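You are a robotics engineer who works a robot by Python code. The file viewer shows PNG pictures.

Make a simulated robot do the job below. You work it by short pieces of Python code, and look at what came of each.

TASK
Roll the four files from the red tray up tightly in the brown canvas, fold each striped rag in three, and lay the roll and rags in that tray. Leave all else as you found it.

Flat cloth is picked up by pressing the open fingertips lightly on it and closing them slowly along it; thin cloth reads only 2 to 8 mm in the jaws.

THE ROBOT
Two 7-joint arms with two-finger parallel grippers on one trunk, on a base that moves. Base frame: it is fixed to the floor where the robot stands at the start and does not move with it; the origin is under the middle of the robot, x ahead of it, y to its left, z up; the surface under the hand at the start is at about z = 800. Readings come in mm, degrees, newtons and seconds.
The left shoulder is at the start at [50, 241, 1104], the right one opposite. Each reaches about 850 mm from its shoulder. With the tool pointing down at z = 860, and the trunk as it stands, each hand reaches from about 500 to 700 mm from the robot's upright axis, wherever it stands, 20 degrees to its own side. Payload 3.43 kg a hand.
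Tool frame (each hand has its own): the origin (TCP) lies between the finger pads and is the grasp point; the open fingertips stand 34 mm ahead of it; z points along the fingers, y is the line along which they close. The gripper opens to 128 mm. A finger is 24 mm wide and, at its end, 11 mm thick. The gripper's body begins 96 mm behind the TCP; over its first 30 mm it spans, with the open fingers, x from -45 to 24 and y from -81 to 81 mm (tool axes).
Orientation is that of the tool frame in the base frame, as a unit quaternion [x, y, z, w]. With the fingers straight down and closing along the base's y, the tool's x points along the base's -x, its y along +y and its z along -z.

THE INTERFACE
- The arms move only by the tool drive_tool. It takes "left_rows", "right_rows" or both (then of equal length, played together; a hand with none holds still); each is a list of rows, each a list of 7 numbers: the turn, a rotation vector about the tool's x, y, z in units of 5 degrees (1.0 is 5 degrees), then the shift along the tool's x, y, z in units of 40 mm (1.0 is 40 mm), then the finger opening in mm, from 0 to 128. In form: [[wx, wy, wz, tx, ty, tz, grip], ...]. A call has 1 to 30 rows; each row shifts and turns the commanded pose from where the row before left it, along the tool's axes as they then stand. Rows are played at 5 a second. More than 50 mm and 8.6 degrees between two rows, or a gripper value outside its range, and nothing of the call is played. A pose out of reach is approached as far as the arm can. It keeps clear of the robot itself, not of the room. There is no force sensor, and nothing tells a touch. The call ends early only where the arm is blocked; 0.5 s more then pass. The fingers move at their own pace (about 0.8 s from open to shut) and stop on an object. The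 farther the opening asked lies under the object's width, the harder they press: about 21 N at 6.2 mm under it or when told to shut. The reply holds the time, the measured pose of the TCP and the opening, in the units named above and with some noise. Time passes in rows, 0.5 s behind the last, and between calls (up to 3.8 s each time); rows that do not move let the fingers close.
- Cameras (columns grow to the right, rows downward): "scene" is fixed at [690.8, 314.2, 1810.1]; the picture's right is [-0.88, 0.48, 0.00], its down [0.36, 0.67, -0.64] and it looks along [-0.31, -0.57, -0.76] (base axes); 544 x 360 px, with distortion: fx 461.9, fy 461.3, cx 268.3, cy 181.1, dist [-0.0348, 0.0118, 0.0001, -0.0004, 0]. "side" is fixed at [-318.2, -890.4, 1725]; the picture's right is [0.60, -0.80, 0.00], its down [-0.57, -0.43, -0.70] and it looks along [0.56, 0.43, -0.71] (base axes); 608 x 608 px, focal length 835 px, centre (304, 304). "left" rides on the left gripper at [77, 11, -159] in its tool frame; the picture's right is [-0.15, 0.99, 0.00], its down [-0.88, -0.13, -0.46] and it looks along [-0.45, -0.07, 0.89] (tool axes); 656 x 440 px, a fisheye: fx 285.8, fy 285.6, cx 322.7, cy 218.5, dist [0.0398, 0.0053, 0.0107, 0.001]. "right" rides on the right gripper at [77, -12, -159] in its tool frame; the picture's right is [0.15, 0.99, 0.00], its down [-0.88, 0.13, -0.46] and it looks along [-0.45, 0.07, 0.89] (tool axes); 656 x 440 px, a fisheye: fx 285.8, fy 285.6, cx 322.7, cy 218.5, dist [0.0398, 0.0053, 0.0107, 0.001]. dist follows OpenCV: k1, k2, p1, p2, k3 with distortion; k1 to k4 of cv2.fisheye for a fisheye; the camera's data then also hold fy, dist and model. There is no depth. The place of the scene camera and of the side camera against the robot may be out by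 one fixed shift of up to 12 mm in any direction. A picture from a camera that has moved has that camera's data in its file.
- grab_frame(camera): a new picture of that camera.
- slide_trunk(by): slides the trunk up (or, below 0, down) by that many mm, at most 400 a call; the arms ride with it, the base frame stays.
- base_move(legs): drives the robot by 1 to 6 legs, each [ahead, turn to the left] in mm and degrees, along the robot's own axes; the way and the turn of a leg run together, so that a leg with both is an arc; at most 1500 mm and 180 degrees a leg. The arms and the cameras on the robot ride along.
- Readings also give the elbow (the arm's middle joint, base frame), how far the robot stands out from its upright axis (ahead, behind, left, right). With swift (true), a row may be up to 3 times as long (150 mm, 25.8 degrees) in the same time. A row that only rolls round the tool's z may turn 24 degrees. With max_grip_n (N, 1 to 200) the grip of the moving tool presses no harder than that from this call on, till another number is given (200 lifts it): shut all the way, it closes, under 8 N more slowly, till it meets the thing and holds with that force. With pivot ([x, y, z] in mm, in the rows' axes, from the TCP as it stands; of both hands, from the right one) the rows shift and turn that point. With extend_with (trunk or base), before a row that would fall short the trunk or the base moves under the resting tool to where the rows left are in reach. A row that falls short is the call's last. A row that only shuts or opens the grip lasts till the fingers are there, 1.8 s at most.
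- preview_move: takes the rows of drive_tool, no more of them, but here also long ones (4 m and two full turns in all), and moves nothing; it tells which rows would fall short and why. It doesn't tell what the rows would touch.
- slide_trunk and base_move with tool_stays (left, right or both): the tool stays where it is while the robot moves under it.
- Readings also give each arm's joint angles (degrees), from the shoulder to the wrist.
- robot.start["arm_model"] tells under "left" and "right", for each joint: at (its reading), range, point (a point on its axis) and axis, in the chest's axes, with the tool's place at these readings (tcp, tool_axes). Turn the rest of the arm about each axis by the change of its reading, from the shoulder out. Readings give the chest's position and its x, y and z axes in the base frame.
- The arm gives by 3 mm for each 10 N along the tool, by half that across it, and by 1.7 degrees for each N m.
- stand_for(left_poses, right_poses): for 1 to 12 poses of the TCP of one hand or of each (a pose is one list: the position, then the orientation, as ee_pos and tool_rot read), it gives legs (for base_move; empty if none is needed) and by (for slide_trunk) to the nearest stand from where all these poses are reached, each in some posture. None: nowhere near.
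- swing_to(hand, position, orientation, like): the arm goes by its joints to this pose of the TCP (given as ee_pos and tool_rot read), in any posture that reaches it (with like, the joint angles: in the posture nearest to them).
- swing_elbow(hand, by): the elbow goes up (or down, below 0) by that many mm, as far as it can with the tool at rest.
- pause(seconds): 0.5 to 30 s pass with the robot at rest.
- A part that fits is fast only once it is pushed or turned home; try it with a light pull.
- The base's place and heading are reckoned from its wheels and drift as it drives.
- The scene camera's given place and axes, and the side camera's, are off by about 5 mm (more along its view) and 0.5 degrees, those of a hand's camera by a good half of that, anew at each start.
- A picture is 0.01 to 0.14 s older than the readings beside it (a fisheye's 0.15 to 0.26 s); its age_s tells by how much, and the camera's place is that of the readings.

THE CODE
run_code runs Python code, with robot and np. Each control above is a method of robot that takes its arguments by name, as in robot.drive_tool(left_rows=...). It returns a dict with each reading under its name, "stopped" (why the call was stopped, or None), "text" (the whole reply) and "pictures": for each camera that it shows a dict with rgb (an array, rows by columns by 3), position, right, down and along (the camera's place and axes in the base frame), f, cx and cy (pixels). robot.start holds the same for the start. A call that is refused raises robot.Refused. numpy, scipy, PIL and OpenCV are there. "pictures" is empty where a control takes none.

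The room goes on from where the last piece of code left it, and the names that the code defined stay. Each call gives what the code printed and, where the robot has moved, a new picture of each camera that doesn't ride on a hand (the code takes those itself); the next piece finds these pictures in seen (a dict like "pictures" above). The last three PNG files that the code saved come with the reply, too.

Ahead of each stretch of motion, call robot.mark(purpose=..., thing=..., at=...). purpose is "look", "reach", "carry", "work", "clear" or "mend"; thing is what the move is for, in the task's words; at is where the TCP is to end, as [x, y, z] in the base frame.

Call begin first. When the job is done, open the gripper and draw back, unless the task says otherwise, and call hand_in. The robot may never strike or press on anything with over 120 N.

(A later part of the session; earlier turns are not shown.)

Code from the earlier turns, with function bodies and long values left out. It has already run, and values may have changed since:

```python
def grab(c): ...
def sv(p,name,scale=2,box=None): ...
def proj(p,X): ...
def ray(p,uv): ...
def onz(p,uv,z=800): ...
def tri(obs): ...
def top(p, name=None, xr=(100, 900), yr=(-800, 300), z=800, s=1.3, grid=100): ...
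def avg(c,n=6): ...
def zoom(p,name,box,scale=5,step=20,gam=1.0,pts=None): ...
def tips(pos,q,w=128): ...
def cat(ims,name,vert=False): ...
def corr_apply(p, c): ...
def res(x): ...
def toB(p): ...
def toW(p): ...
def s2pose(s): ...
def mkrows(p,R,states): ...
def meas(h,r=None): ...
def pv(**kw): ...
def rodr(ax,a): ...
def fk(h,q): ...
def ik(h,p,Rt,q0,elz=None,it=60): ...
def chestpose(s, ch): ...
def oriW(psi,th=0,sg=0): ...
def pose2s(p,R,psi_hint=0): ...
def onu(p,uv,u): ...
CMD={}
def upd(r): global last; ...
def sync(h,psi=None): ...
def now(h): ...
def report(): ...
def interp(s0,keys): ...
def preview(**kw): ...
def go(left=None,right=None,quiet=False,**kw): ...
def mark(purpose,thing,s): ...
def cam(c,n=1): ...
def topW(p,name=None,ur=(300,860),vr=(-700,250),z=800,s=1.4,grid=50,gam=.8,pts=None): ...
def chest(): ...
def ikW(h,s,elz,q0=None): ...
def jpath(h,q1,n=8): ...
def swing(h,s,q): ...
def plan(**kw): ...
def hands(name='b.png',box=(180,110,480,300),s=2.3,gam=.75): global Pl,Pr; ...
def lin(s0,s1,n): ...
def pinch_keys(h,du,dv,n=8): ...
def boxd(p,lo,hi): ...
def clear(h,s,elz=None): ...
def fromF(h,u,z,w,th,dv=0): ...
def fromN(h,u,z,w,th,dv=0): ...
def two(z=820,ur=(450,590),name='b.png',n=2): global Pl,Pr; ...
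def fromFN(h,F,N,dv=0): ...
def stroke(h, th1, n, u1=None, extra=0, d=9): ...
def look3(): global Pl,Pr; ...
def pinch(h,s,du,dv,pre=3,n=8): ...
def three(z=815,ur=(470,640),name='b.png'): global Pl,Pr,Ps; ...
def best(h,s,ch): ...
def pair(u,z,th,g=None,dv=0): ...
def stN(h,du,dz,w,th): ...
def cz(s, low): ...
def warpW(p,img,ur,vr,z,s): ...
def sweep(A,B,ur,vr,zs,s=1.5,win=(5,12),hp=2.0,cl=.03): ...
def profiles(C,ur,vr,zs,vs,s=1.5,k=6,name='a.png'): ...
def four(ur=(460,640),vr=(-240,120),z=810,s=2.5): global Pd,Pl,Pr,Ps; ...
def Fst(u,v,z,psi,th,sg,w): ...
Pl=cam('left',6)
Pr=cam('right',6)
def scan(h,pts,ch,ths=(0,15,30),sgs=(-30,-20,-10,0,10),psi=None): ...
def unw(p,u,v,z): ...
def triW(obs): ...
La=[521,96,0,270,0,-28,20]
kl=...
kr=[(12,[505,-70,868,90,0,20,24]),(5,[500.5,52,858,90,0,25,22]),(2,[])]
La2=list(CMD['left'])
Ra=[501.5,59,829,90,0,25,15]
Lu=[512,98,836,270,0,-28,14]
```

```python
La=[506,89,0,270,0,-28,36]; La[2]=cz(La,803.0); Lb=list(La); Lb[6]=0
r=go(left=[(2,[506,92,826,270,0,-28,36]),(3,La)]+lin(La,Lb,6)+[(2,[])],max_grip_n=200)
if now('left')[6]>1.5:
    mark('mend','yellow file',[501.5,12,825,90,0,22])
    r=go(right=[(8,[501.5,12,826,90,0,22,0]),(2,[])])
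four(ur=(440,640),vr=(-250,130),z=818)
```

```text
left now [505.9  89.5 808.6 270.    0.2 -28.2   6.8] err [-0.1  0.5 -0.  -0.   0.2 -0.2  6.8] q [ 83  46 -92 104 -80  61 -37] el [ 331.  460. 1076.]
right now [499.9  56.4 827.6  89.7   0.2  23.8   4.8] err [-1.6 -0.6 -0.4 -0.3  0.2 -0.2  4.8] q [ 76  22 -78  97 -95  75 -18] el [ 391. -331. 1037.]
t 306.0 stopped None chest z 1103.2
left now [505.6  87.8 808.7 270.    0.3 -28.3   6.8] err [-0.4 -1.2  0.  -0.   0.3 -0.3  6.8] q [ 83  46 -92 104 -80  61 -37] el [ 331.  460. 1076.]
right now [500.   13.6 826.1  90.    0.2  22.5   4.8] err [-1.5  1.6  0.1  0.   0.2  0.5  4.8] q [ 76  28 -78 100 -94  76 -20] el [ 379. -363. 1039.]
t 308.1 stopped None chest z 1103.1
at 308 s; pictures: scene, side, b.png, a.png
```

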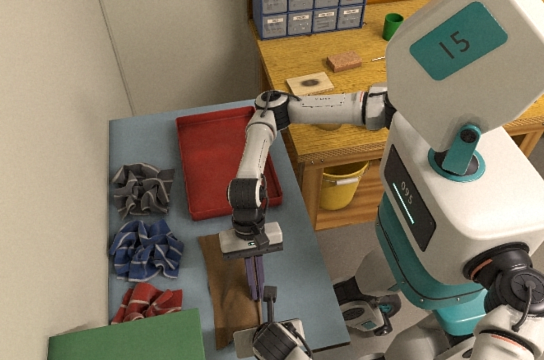

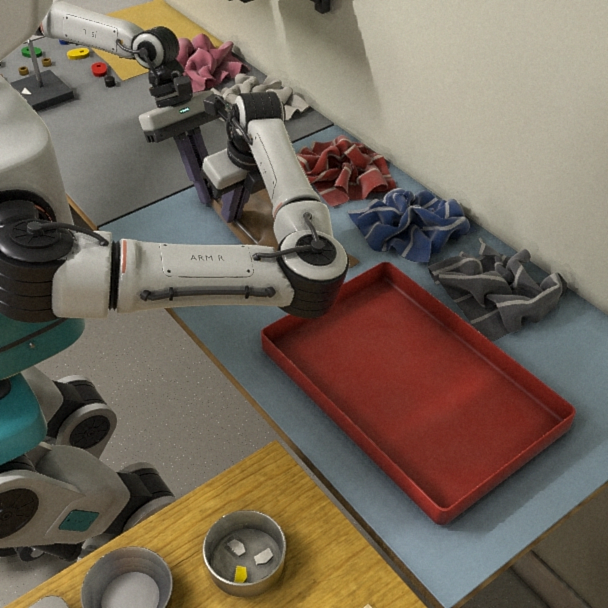

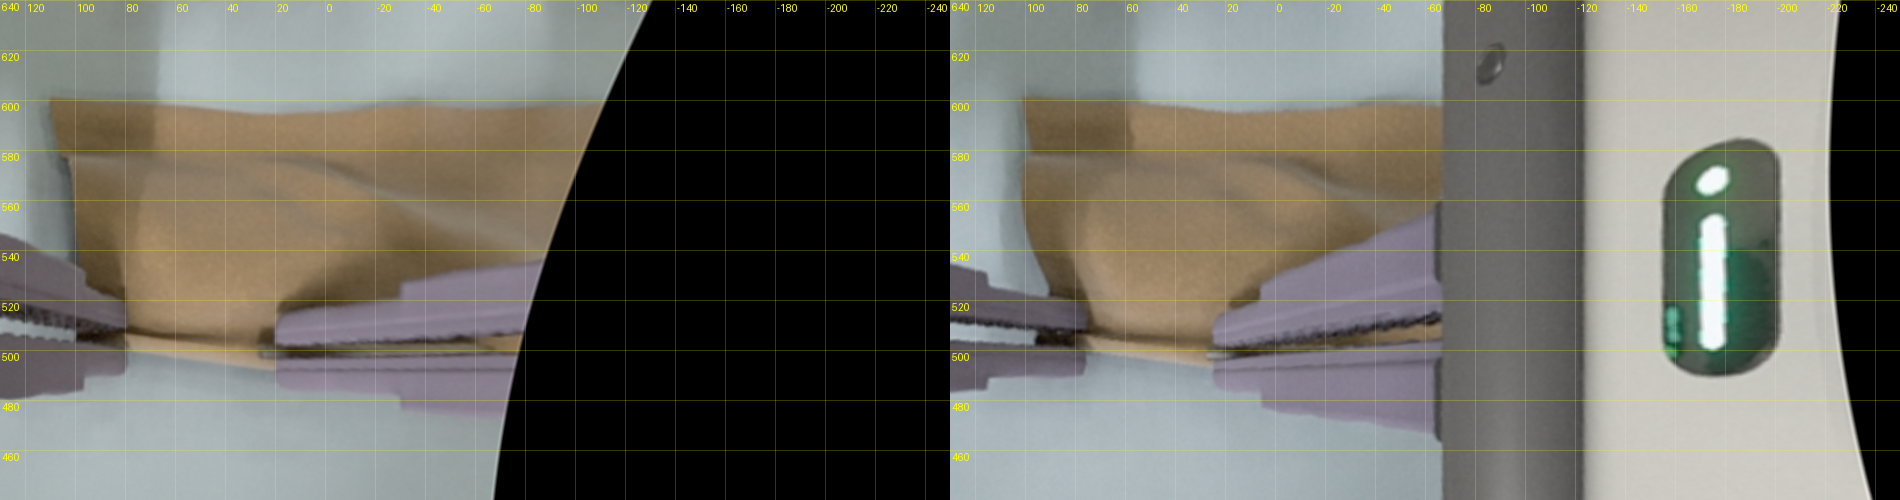

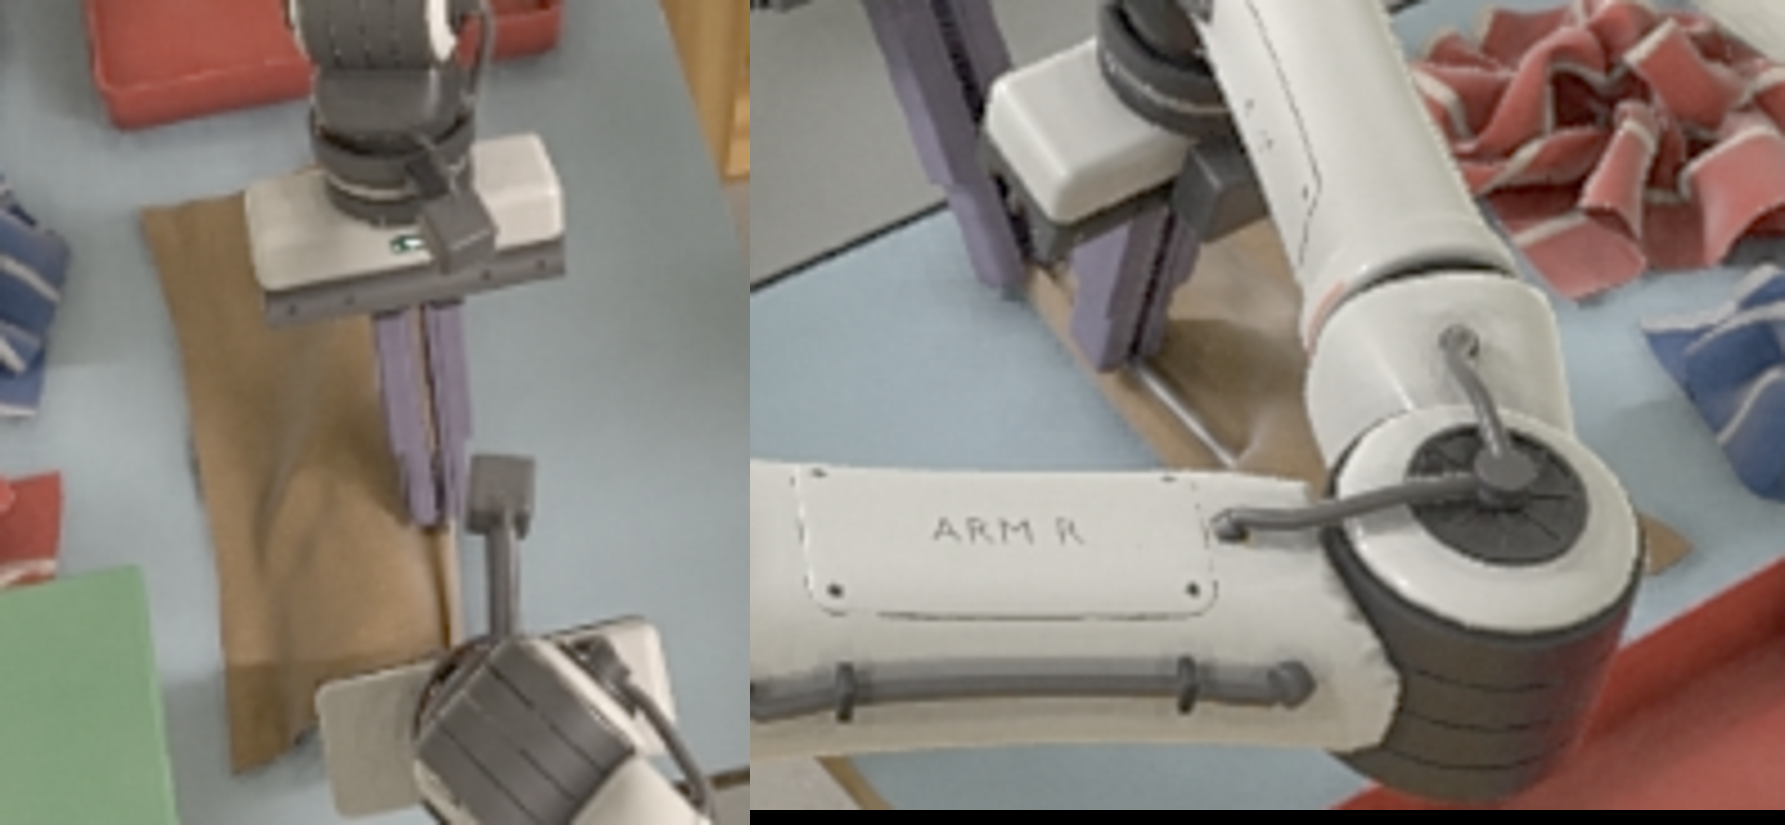

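```python
report()
Ps=cam('scene',10);Pd=cam('side',8);Pl=cam('left',6);Pr=cam('right',6)
cat([zoom(Ps,None,(185,205,305,345),6,0,.6),zoom(Pl,None,(200,0,460,300),2.8,0,.6)],'a.png')
cat([zoom(Pr,None,(200,120,460,400),3,0,.6),zoom(Pd,None,(180,150,380,320),4.5,0,.6)],'b.png')
```

```text
left now [505.6  87.8 808.7 270.    0.3 -28.3   6.8] err [-0.4 -1.2  0.  -0.   0.3 -0.3  6.8] q [ 83  46 -92 104 -80  61 -37] el [ 331.  460. 1076.]
right now [500.   13.6 826.1  90.    0.2  22.5   4.8] err [-1.5  1.6  0.1  0.   0.2  0.5  4.8] q [ 76  28 -78 100 -94  76 -20] el [ 379. -363. 1039.]
t 308.1 stopped None chest z 1103.1
at 308 s; pictures: a.png, b.png
```

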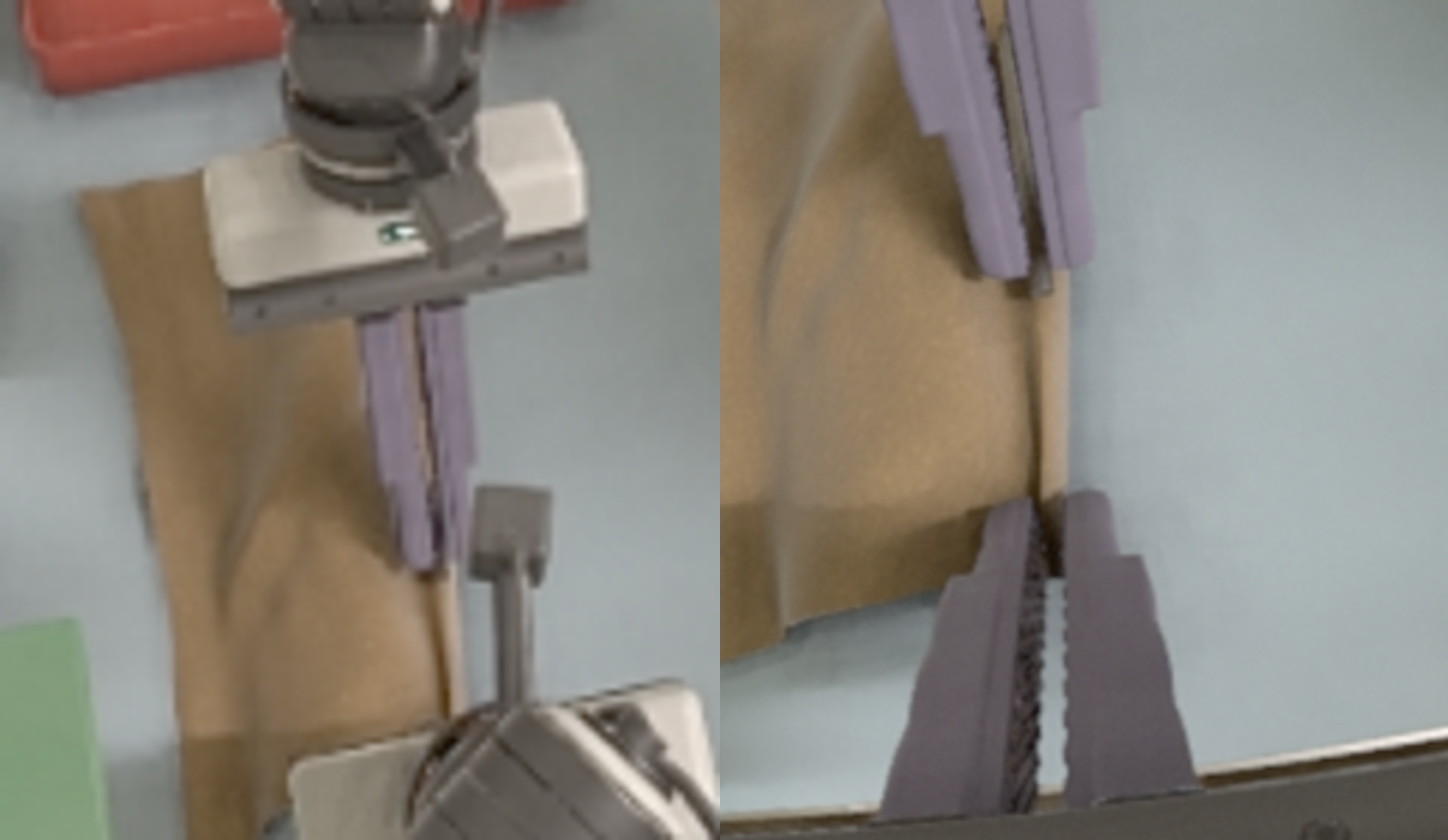

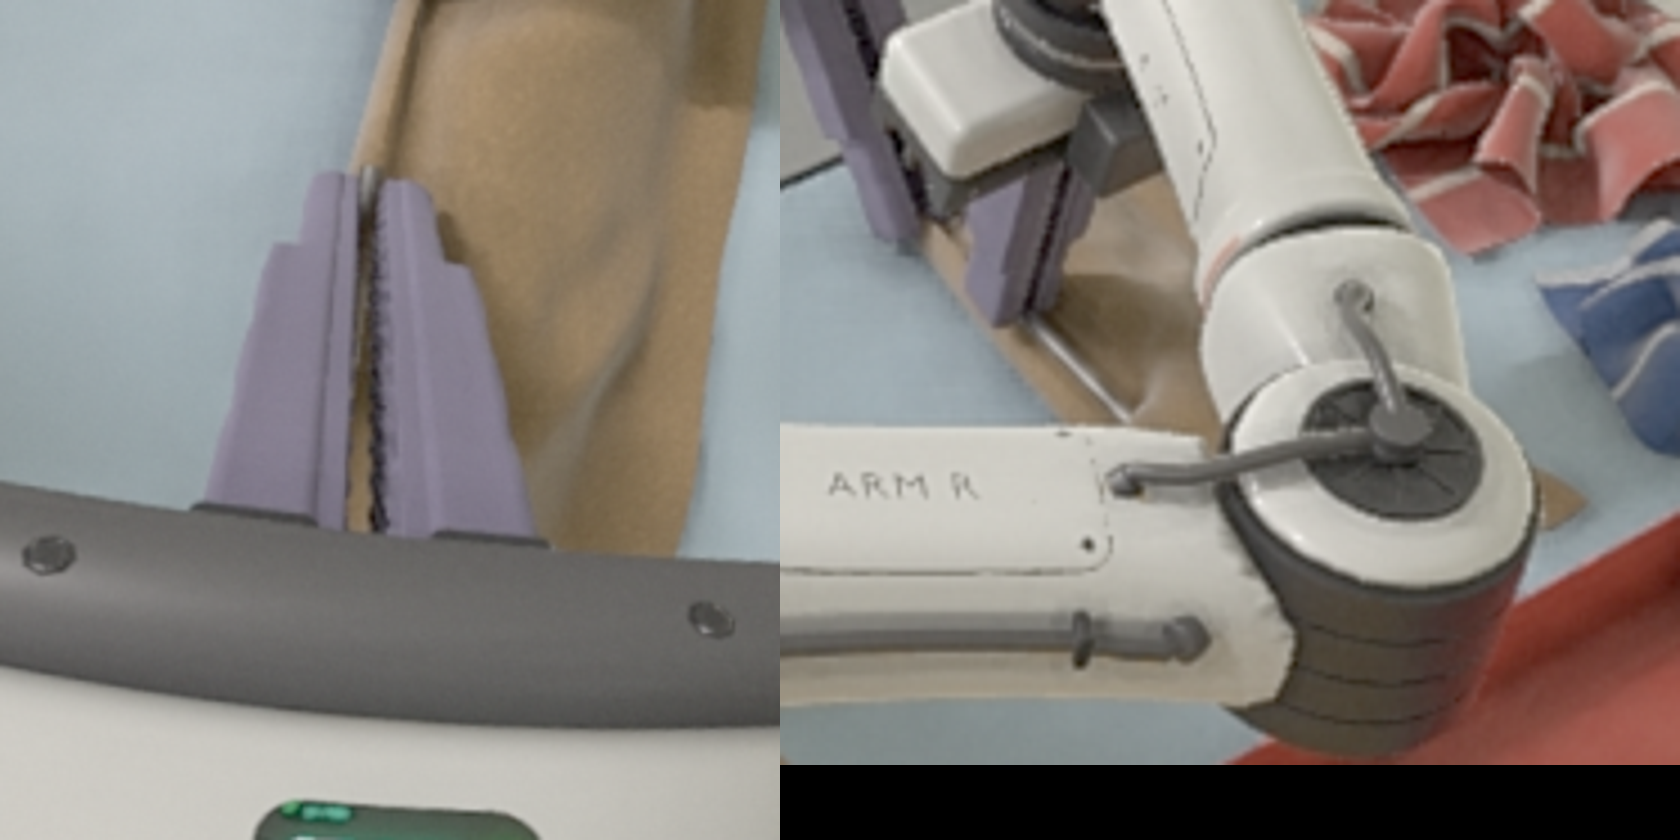

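```python
L1=list(CMD['left']);L1[1]+=31;L1[2]+=2
print(clear('left',L1))
mark('mend','yellow file',L1)
r=go(left=[(7,L1),(2,[])],max_grip_n=200)
e=now('right')[1]-CMD['right'][1]
if e<2.6:
    r=go(right=[(7,[501.5,-19,825,90,0,21,0]),(2,[])])
four(ur=(440,640),vr=(-250,160),z=818,s=2.3)
```

```text
{'shelf': 60, 'wall': 255, 'lowz': 904, 'err': 0.0, 'margin': (39, 4), 'q': [83, 51, -90, 105, -78, 63, -41]}
left now [505.6 118.9 810.6 269.9   0.2 -28.4   6.8] err [-0.4 -1.1 -0.  -0.1  0.2 -0.4  6.8] q [ 83  51 -91 105 -78  62 -41] el [ 313.  478. 1076.]
right now [500.   12.9 825.7  90.    0.2  22.3   4.8] err [-1.5  0.9 -0.3  0.   0.2  0.3  4.8] q [ 76  28 -78 100 -94  76 -20] el [ 379. -363. 1039.]
t 310.4 stopped None chest z 1103.1
left now [505.5 118.9 810.6 269.9   0.2 -28.4   6.8] err [-0.5 -1.1 -0.  -0.1  0.2 -0.4  6.8] q [ 83  51 -91 105 -78  62 -41] el [ 313.  478. 1076.]
right now [499.4 -17.2 824.3  90.2  -0.2  21.2   4.8] err [-2.1  1.8 -0.7  0.2 -0.2  0.2  4.8] q [ 77  32 -78 102 -92  77 -23] el [ 369. -384. 1045.]
t 312.3 stopped None chest z 1103.3
at 312 s; pictures: scene, side, b.png, a.png
```

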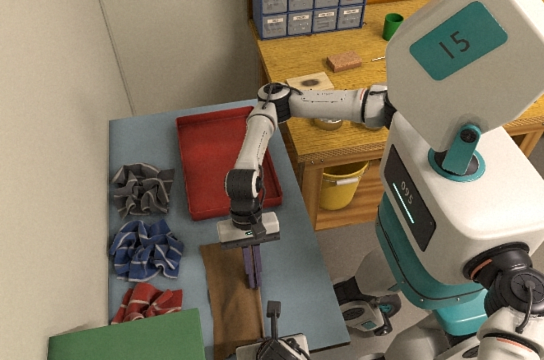

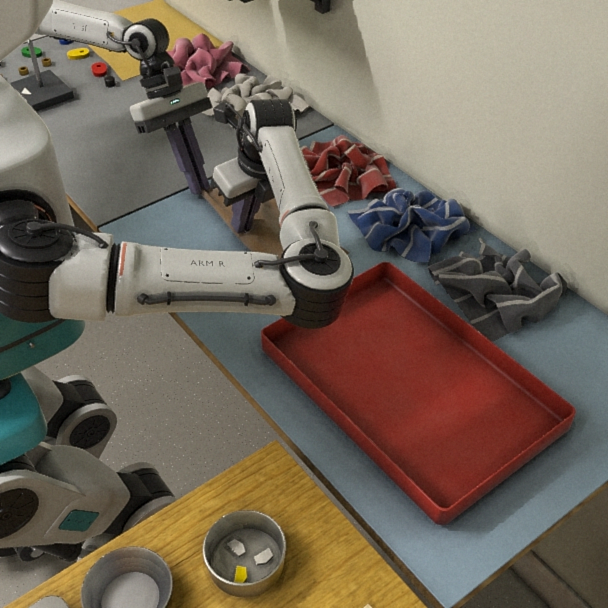

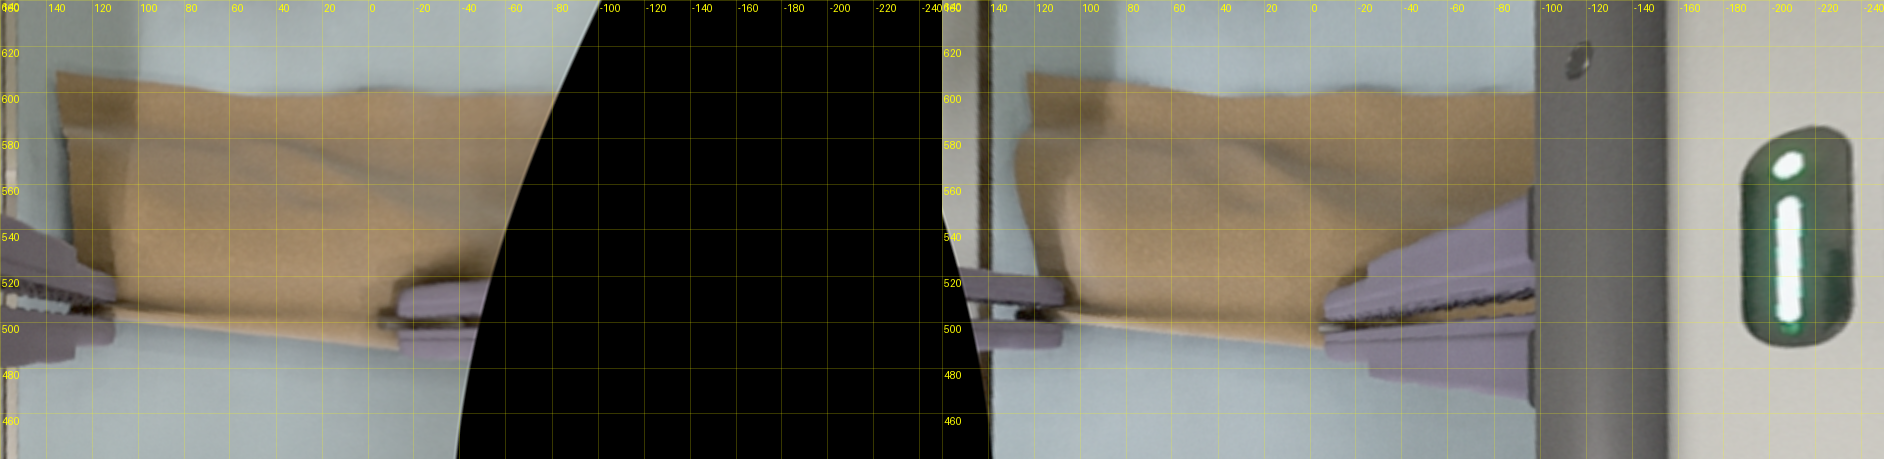

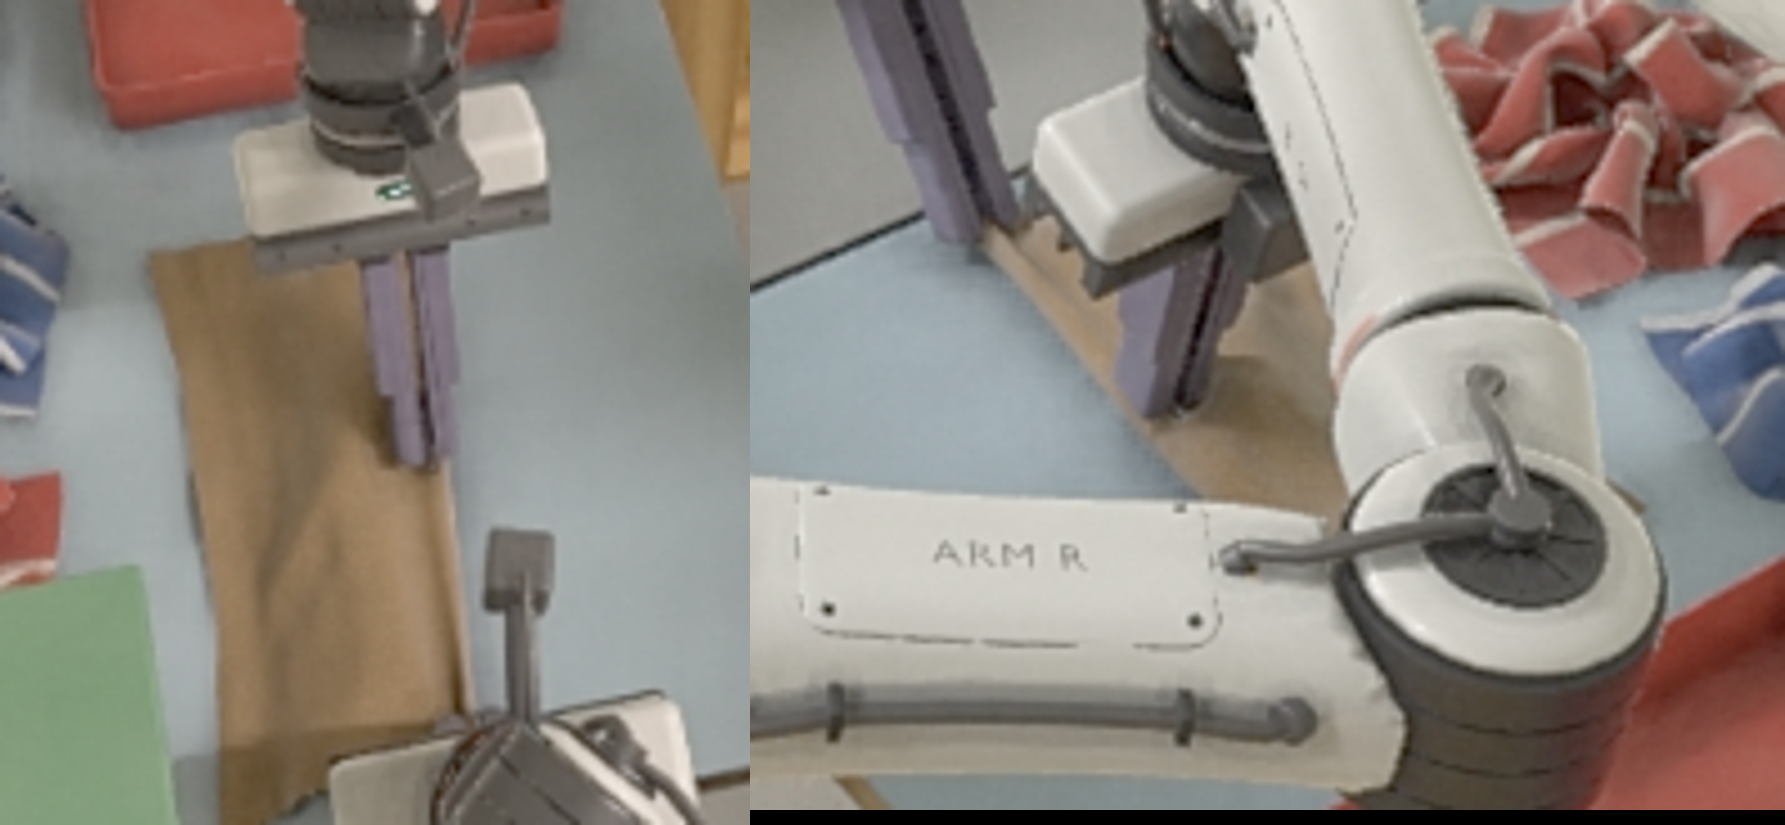

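```python
mark('reach','yellow file',[500,-192,850,90,0,0])
r=go(right=[(2,[501.5,-14,825.5,90,0,21,0]),(2,[501.5,-14,825.5,90,0,21,14]),(2,[501.5,-22,858,90,0,19,20]),(6,[500,-190,866,90,0,2,34]),(2,[])])
four(ur=(440,640),vr=(-260,160),z=812,s=2.2)
```

```text
left now [506.  121.  810.5 269.9   0.1 -28.1   6.8] err [ 0.   1.  -0.1 -0.1  0.1 -0.1  6.8] q [ 83  51 -91 105 -78  63 -41] el [ 313.  478. 1077.]
right now [ 498.7 -190.5  865.7   89.9    0.1    2.1   33.8] err [-1.3 -0.5 -0.3 -0.1  0.1  0.1 -0.2] q [ 86  47 -79 106 -89  97 -30] el [ 331. -445. 1091.]
t 315.4 stopped None chest z 1103.3
at 316 s; pictures: scene, side, b.png, a.png
```

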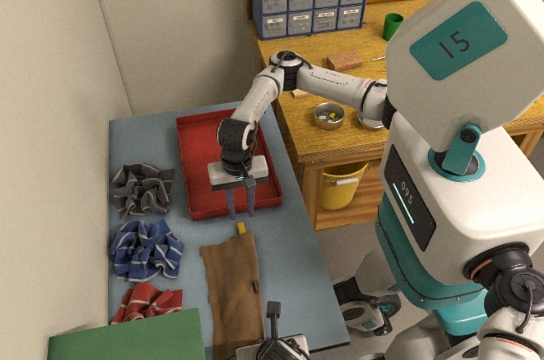

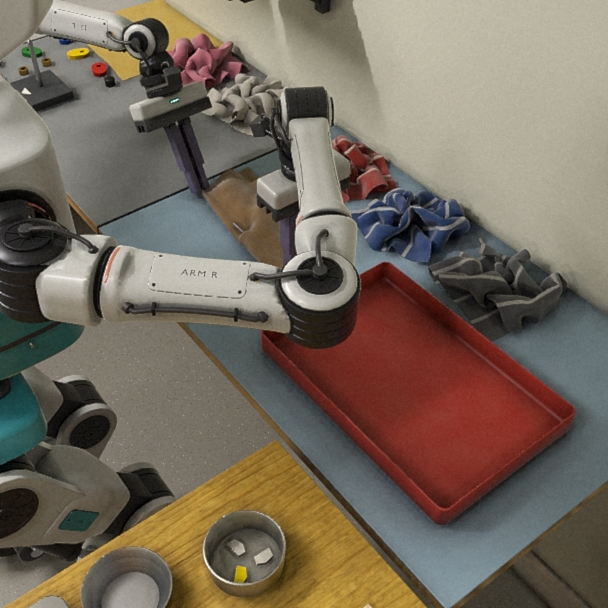

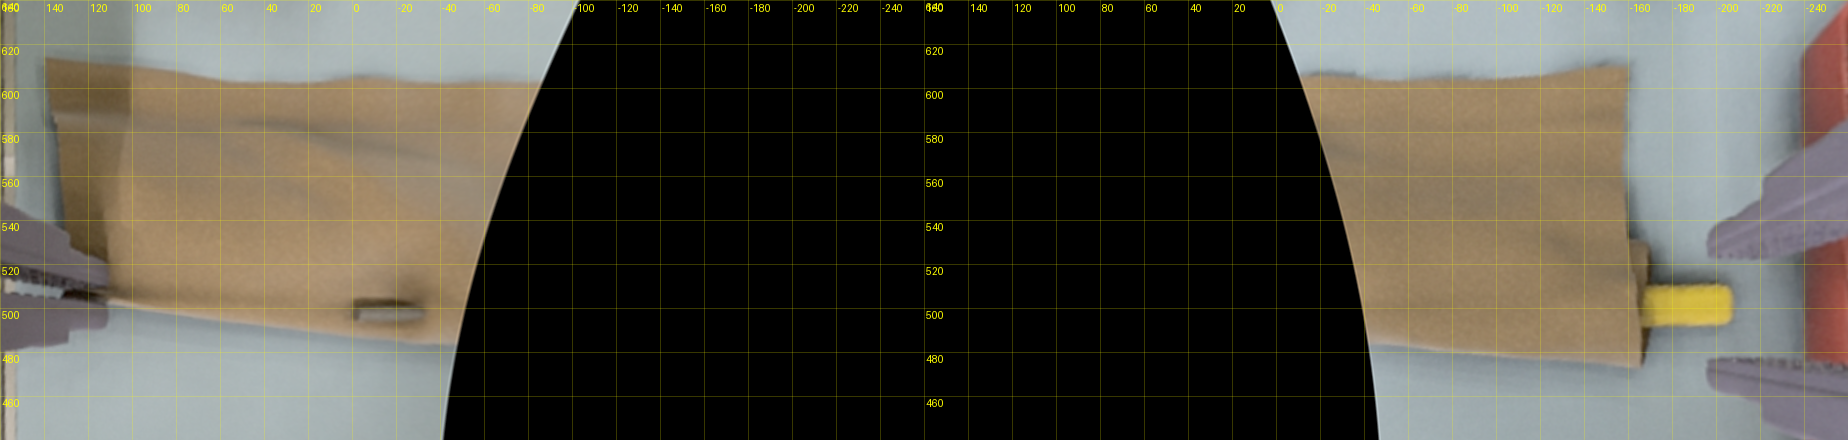

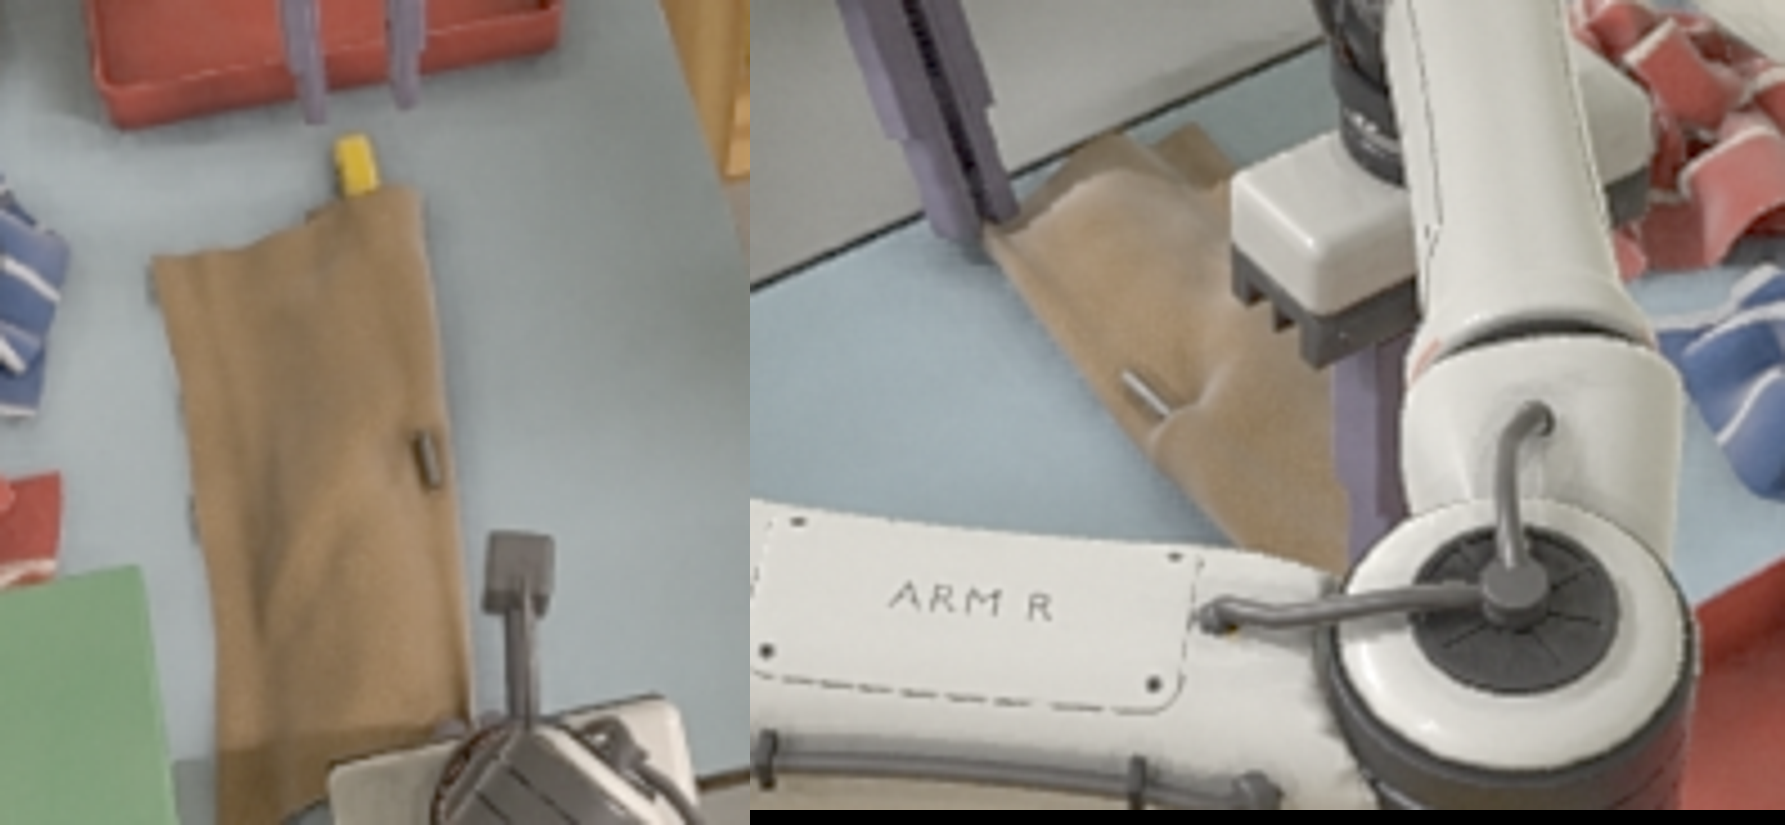

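```python
Ya=[503,-186,804,90.5,0,2,30]
r=go(right=[(3,[503,-186,826,90.5,0,2,30]),(2,Ya),(3,Ya[:6]+[0]),(2,[])],max_grip_n=200)
if 10<now('right')[6]<21:
    L1=list(CMD['left']);L1[1]+=28;L1[2]+=1
    mark('mend','yellow file',[503,-213,804.5,90.5,0,2])
    r=go(left=[(9,L1),(2,[])],right=[(9,[503,-213,804.5,90.5,0,2,0]),(2,[])])
four(ur=(440,640),vr=(-260,180),z=812,s=2.1)
```

```text
left now [506.  120.7 810.6 270.    0.2 -28.2   6.8] err [ 0.   0.7 -0.  -0.   0.2 -0.2  6.8] q [ 83  51 -91 105 -78  63 -41] el [ 313.  478. 1077.]
right now [ 501.  -186.1  803.5   90.6   -0.1    1.9   17. ] err [-2.  -0.1 -0.5  0.1 -0.1 -0.1 17. ] q [ 80  46 -82 106 -96  91 -32] el [ 331. -442. 1064.]
t 318.2 stopped None chest z 1103.3
left now [506.4 148.6 811.  269.9   0.2 -28.2   6.8] err [ 0.4  0.6 -0.6 -0.1  0.2 -0.2  6.8] q [ 82  55 -90 104 -76  64 -46] el [ 297.  491. 1078.]
right now [ 501.4 -212.8  804.    90.5   -0.1    2.1   17. ] err [-1.6  0.2 -0.5 -0.  -0.1  0.1 17. ] q [ 80  50 -83 106 -95  90 -35] el [ 315. -458. 1069.]
t 320.5 stopped None chest z 1104.2
at 321 s; pictures: scene, side, b.png, a.png
```

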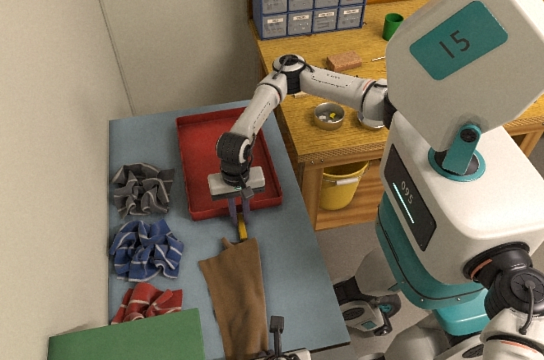

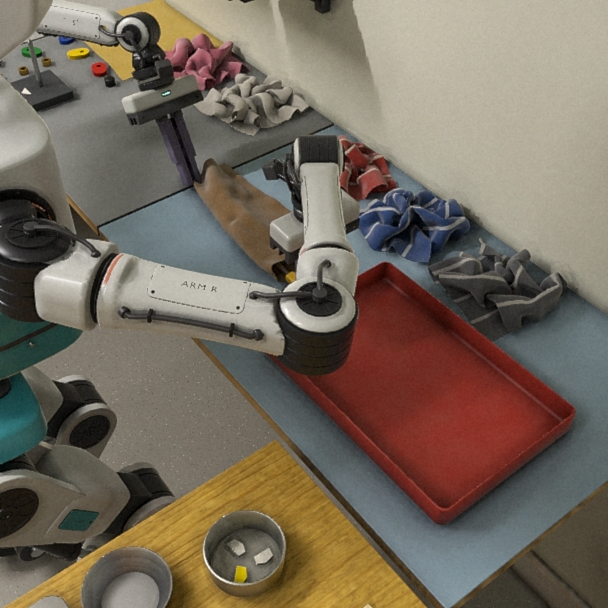

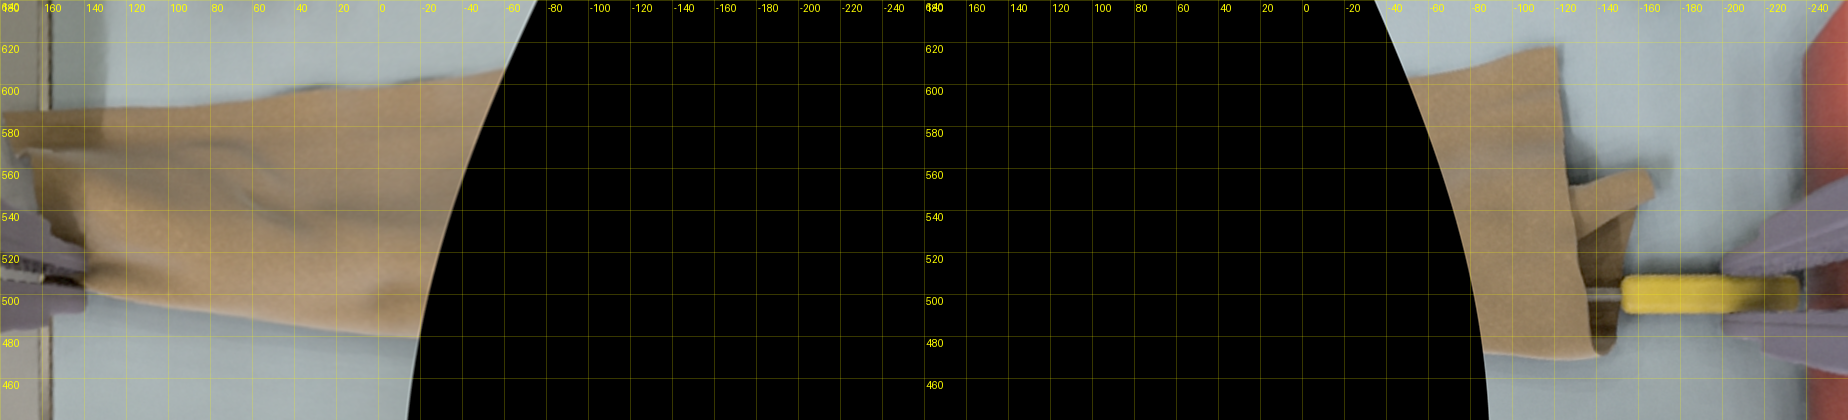

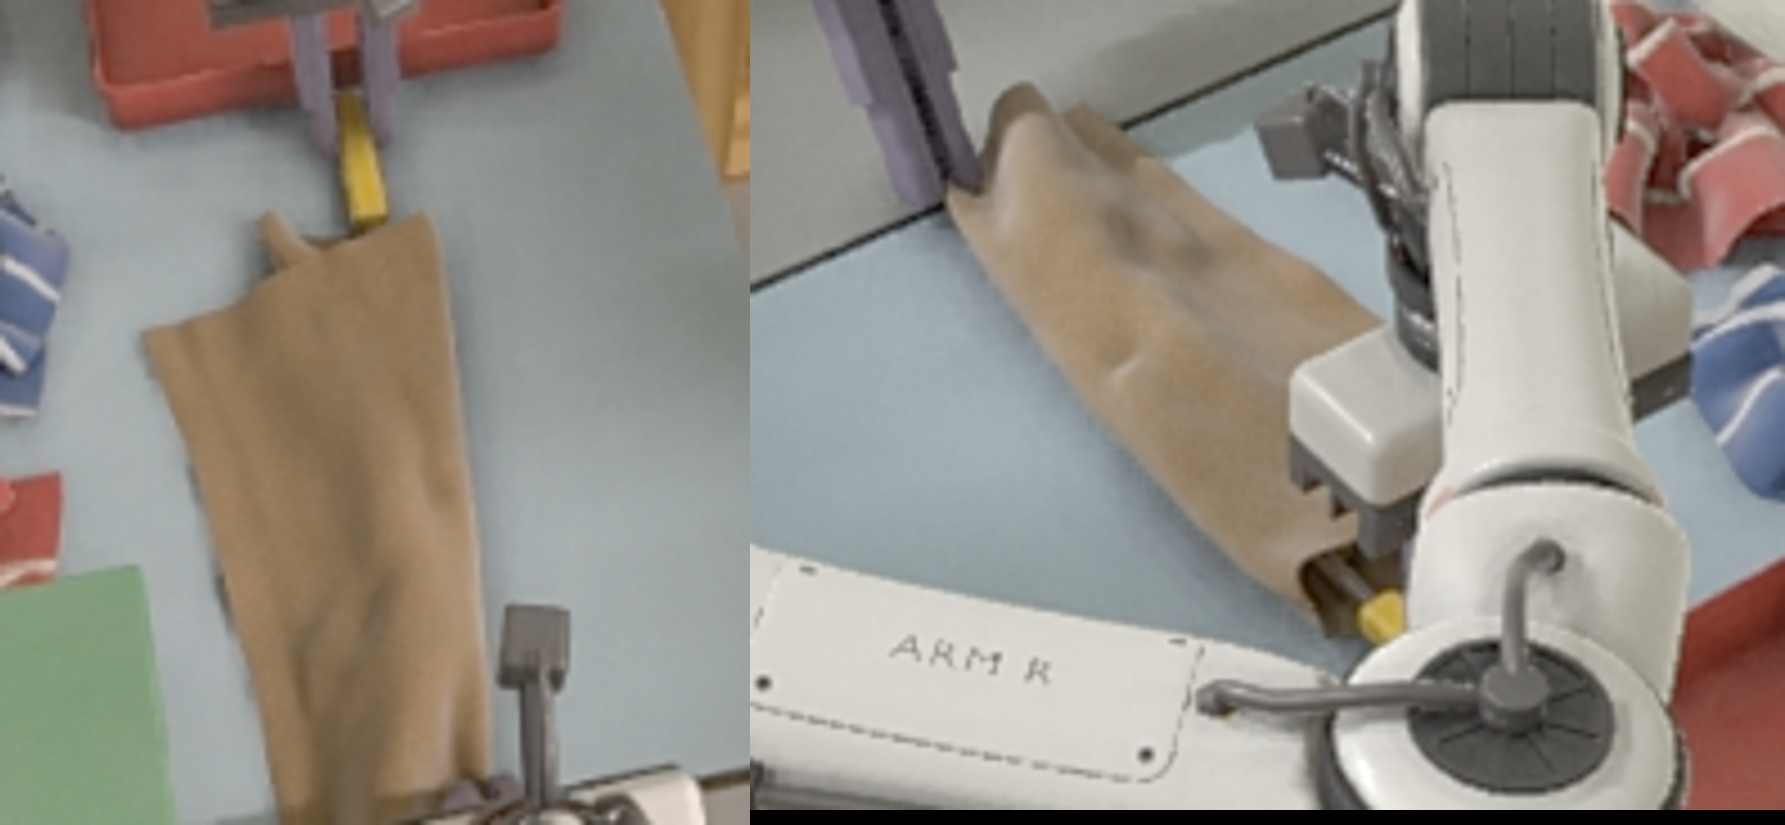

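```python
mark('mend','yellow file',[500,-478,809,90,0,-2])
kr=[(3,[503,-216,828,90.5,0,-5,0]),(3,[503,-222,850,90.5,0,-11,0]),(7,[503,-310,862,90.5,0,-11,0]),(3,[503,-352,870,90.5,0,-10,0]),(2,[])]
preview(right=kr+[(4,[500,-470,870,90,0,-2,0]),(3,[500,-478,809,90,0,-2,0])])
r=go(right=kr,max_grip_n=200)
four(ur=(440,640),vr=(-360,180),z=812,s=1.7)
```

```text
25 rows: ['every row is in reach']
left now [506.5 149.  811.2 269.9   0.1 -28.1   6.8] err [ 0.5  1.  -0.4 -0.1  0.1 -0.1  6.8] q [ 82  55 -90 104 -76  64 -46] el [ 298.  491. 1078.]
right now [ 501.5 -352.3  869.9   90.2   -0.   -10.3   17. ] err [-1.5 -0.3 -0.1 -0.3 -0.  -0.3 17. ] q [ 88  61 -82 105 -97 103 -48] el [ 271. -495. 1102.]
t 324.2 stopped None chest z 1104.2
at 327 s; pictures: scene, side, b.png, a.png
```

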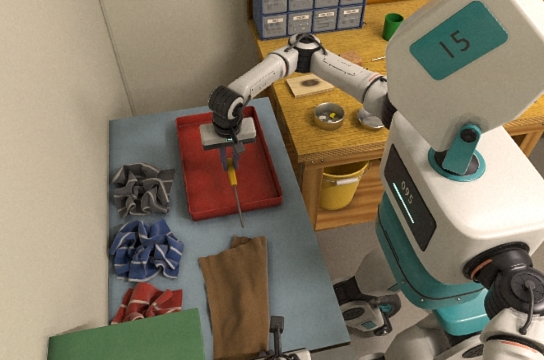

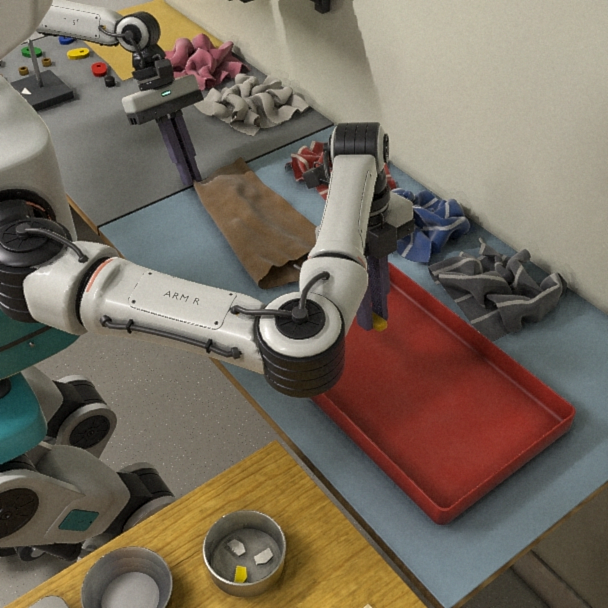

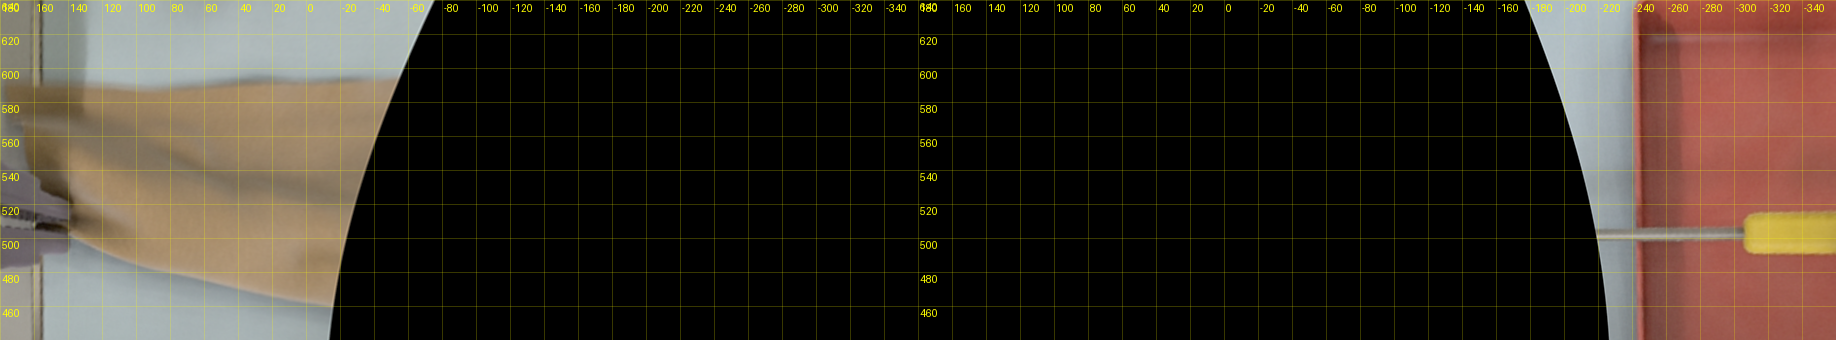

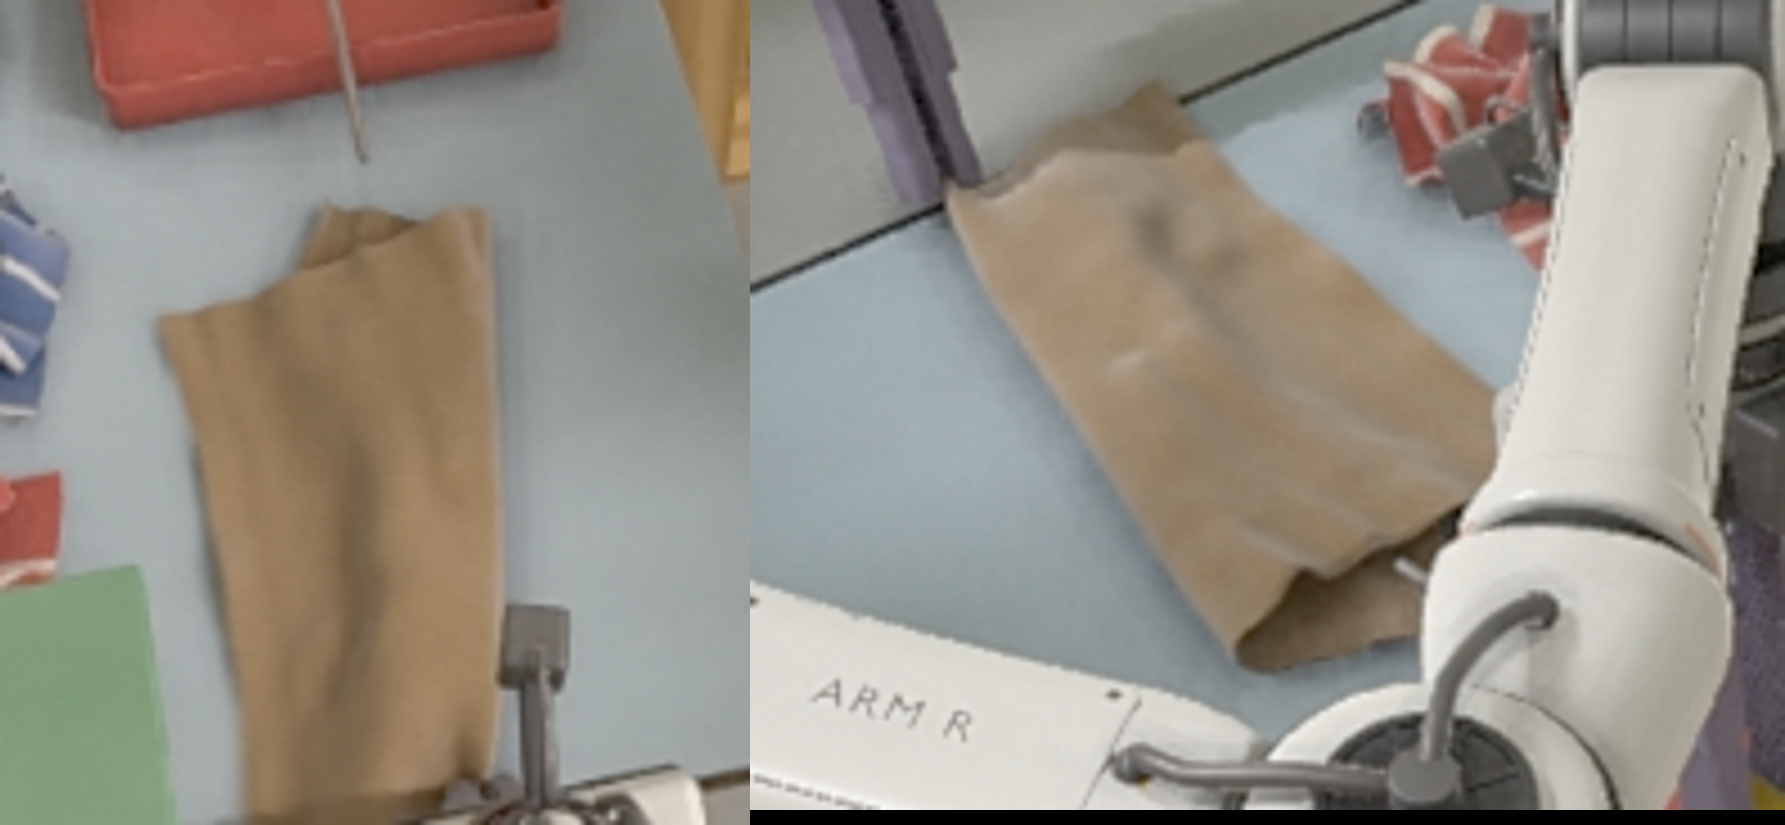

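```python
kr=[(3,[501,-400,880,90,0,-4,0]),(3,[500,-476,868,90,0,-2,0]),(3,[500,-478,824,90,0,-2.5,0]),(2,[500,-478,809.5,90,0,-3,0]),(1,[]),(2,[500,-478,809.5,90,0,-3,30]),(3,[500,-474,872,90,0,-2,32])]
kl=[(10,[]),(2,[506,148,812,270,0,-28,26]),(3,[510,150,858,270,2,-24,30]),(2,[530,135,868,270,6,-14,32])]
r=go(left=kl,right=kr,quiet=True)
mark('reach','hem of the canvas',[580,-75,802,92,0,14])
Lh=[566,98,862,270,6,-2,38];print(clear('left',Lh))
r=go(left=[(5,Lh),(5,[])],right=[(4,[540,-290,885,91,0,4,36]),(4,[578,-78,862,92,0,14,38]),(2,[])])
four(ur=(420,640),vr=(-200,200),z=803,s=2.3)
Pl=cam('left',10);Pr=cam('right',10)
zs=np.arange(794,840,1.0);ur=(450,620);vr=(-90,110)
profiles(sweep(Pl,Pr,ur,vr,zs,win=(3,8)),ur,vr,zs,(75,40,0,-45),k=5,name='c.png')
```

```text
{'shelf': 31, 'wall': 209, 'lowz': 981, 'err': 0.0, 'margin': (27, 6), 'q': [93, 27, -90, 91, -92, 87, -26]}
stretched 1.35
left now [566.2  98.9 861.4 269.8   6.1  -2.3  37.6] err [ 0.2  0.9 -0.6 -0.2  0.1 -0.3 -0.4] q [ 98  27 -96  91 -87  83 -26] el [ 388.  370. 1141.]
right now [576.1 -78.2 862.2  92.2   0.   14.2  38.2] err [-1.9 -0.2  0.2  0.2  0.   0.2  0.2] q [ 86  30 -80  84 -86  86 -38] el [ 382. -371. 1086.]
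t 338.5 stopped None chest z 1103.0
at 339 s; pictures: scene, side, b.png, a.png, c.png
```

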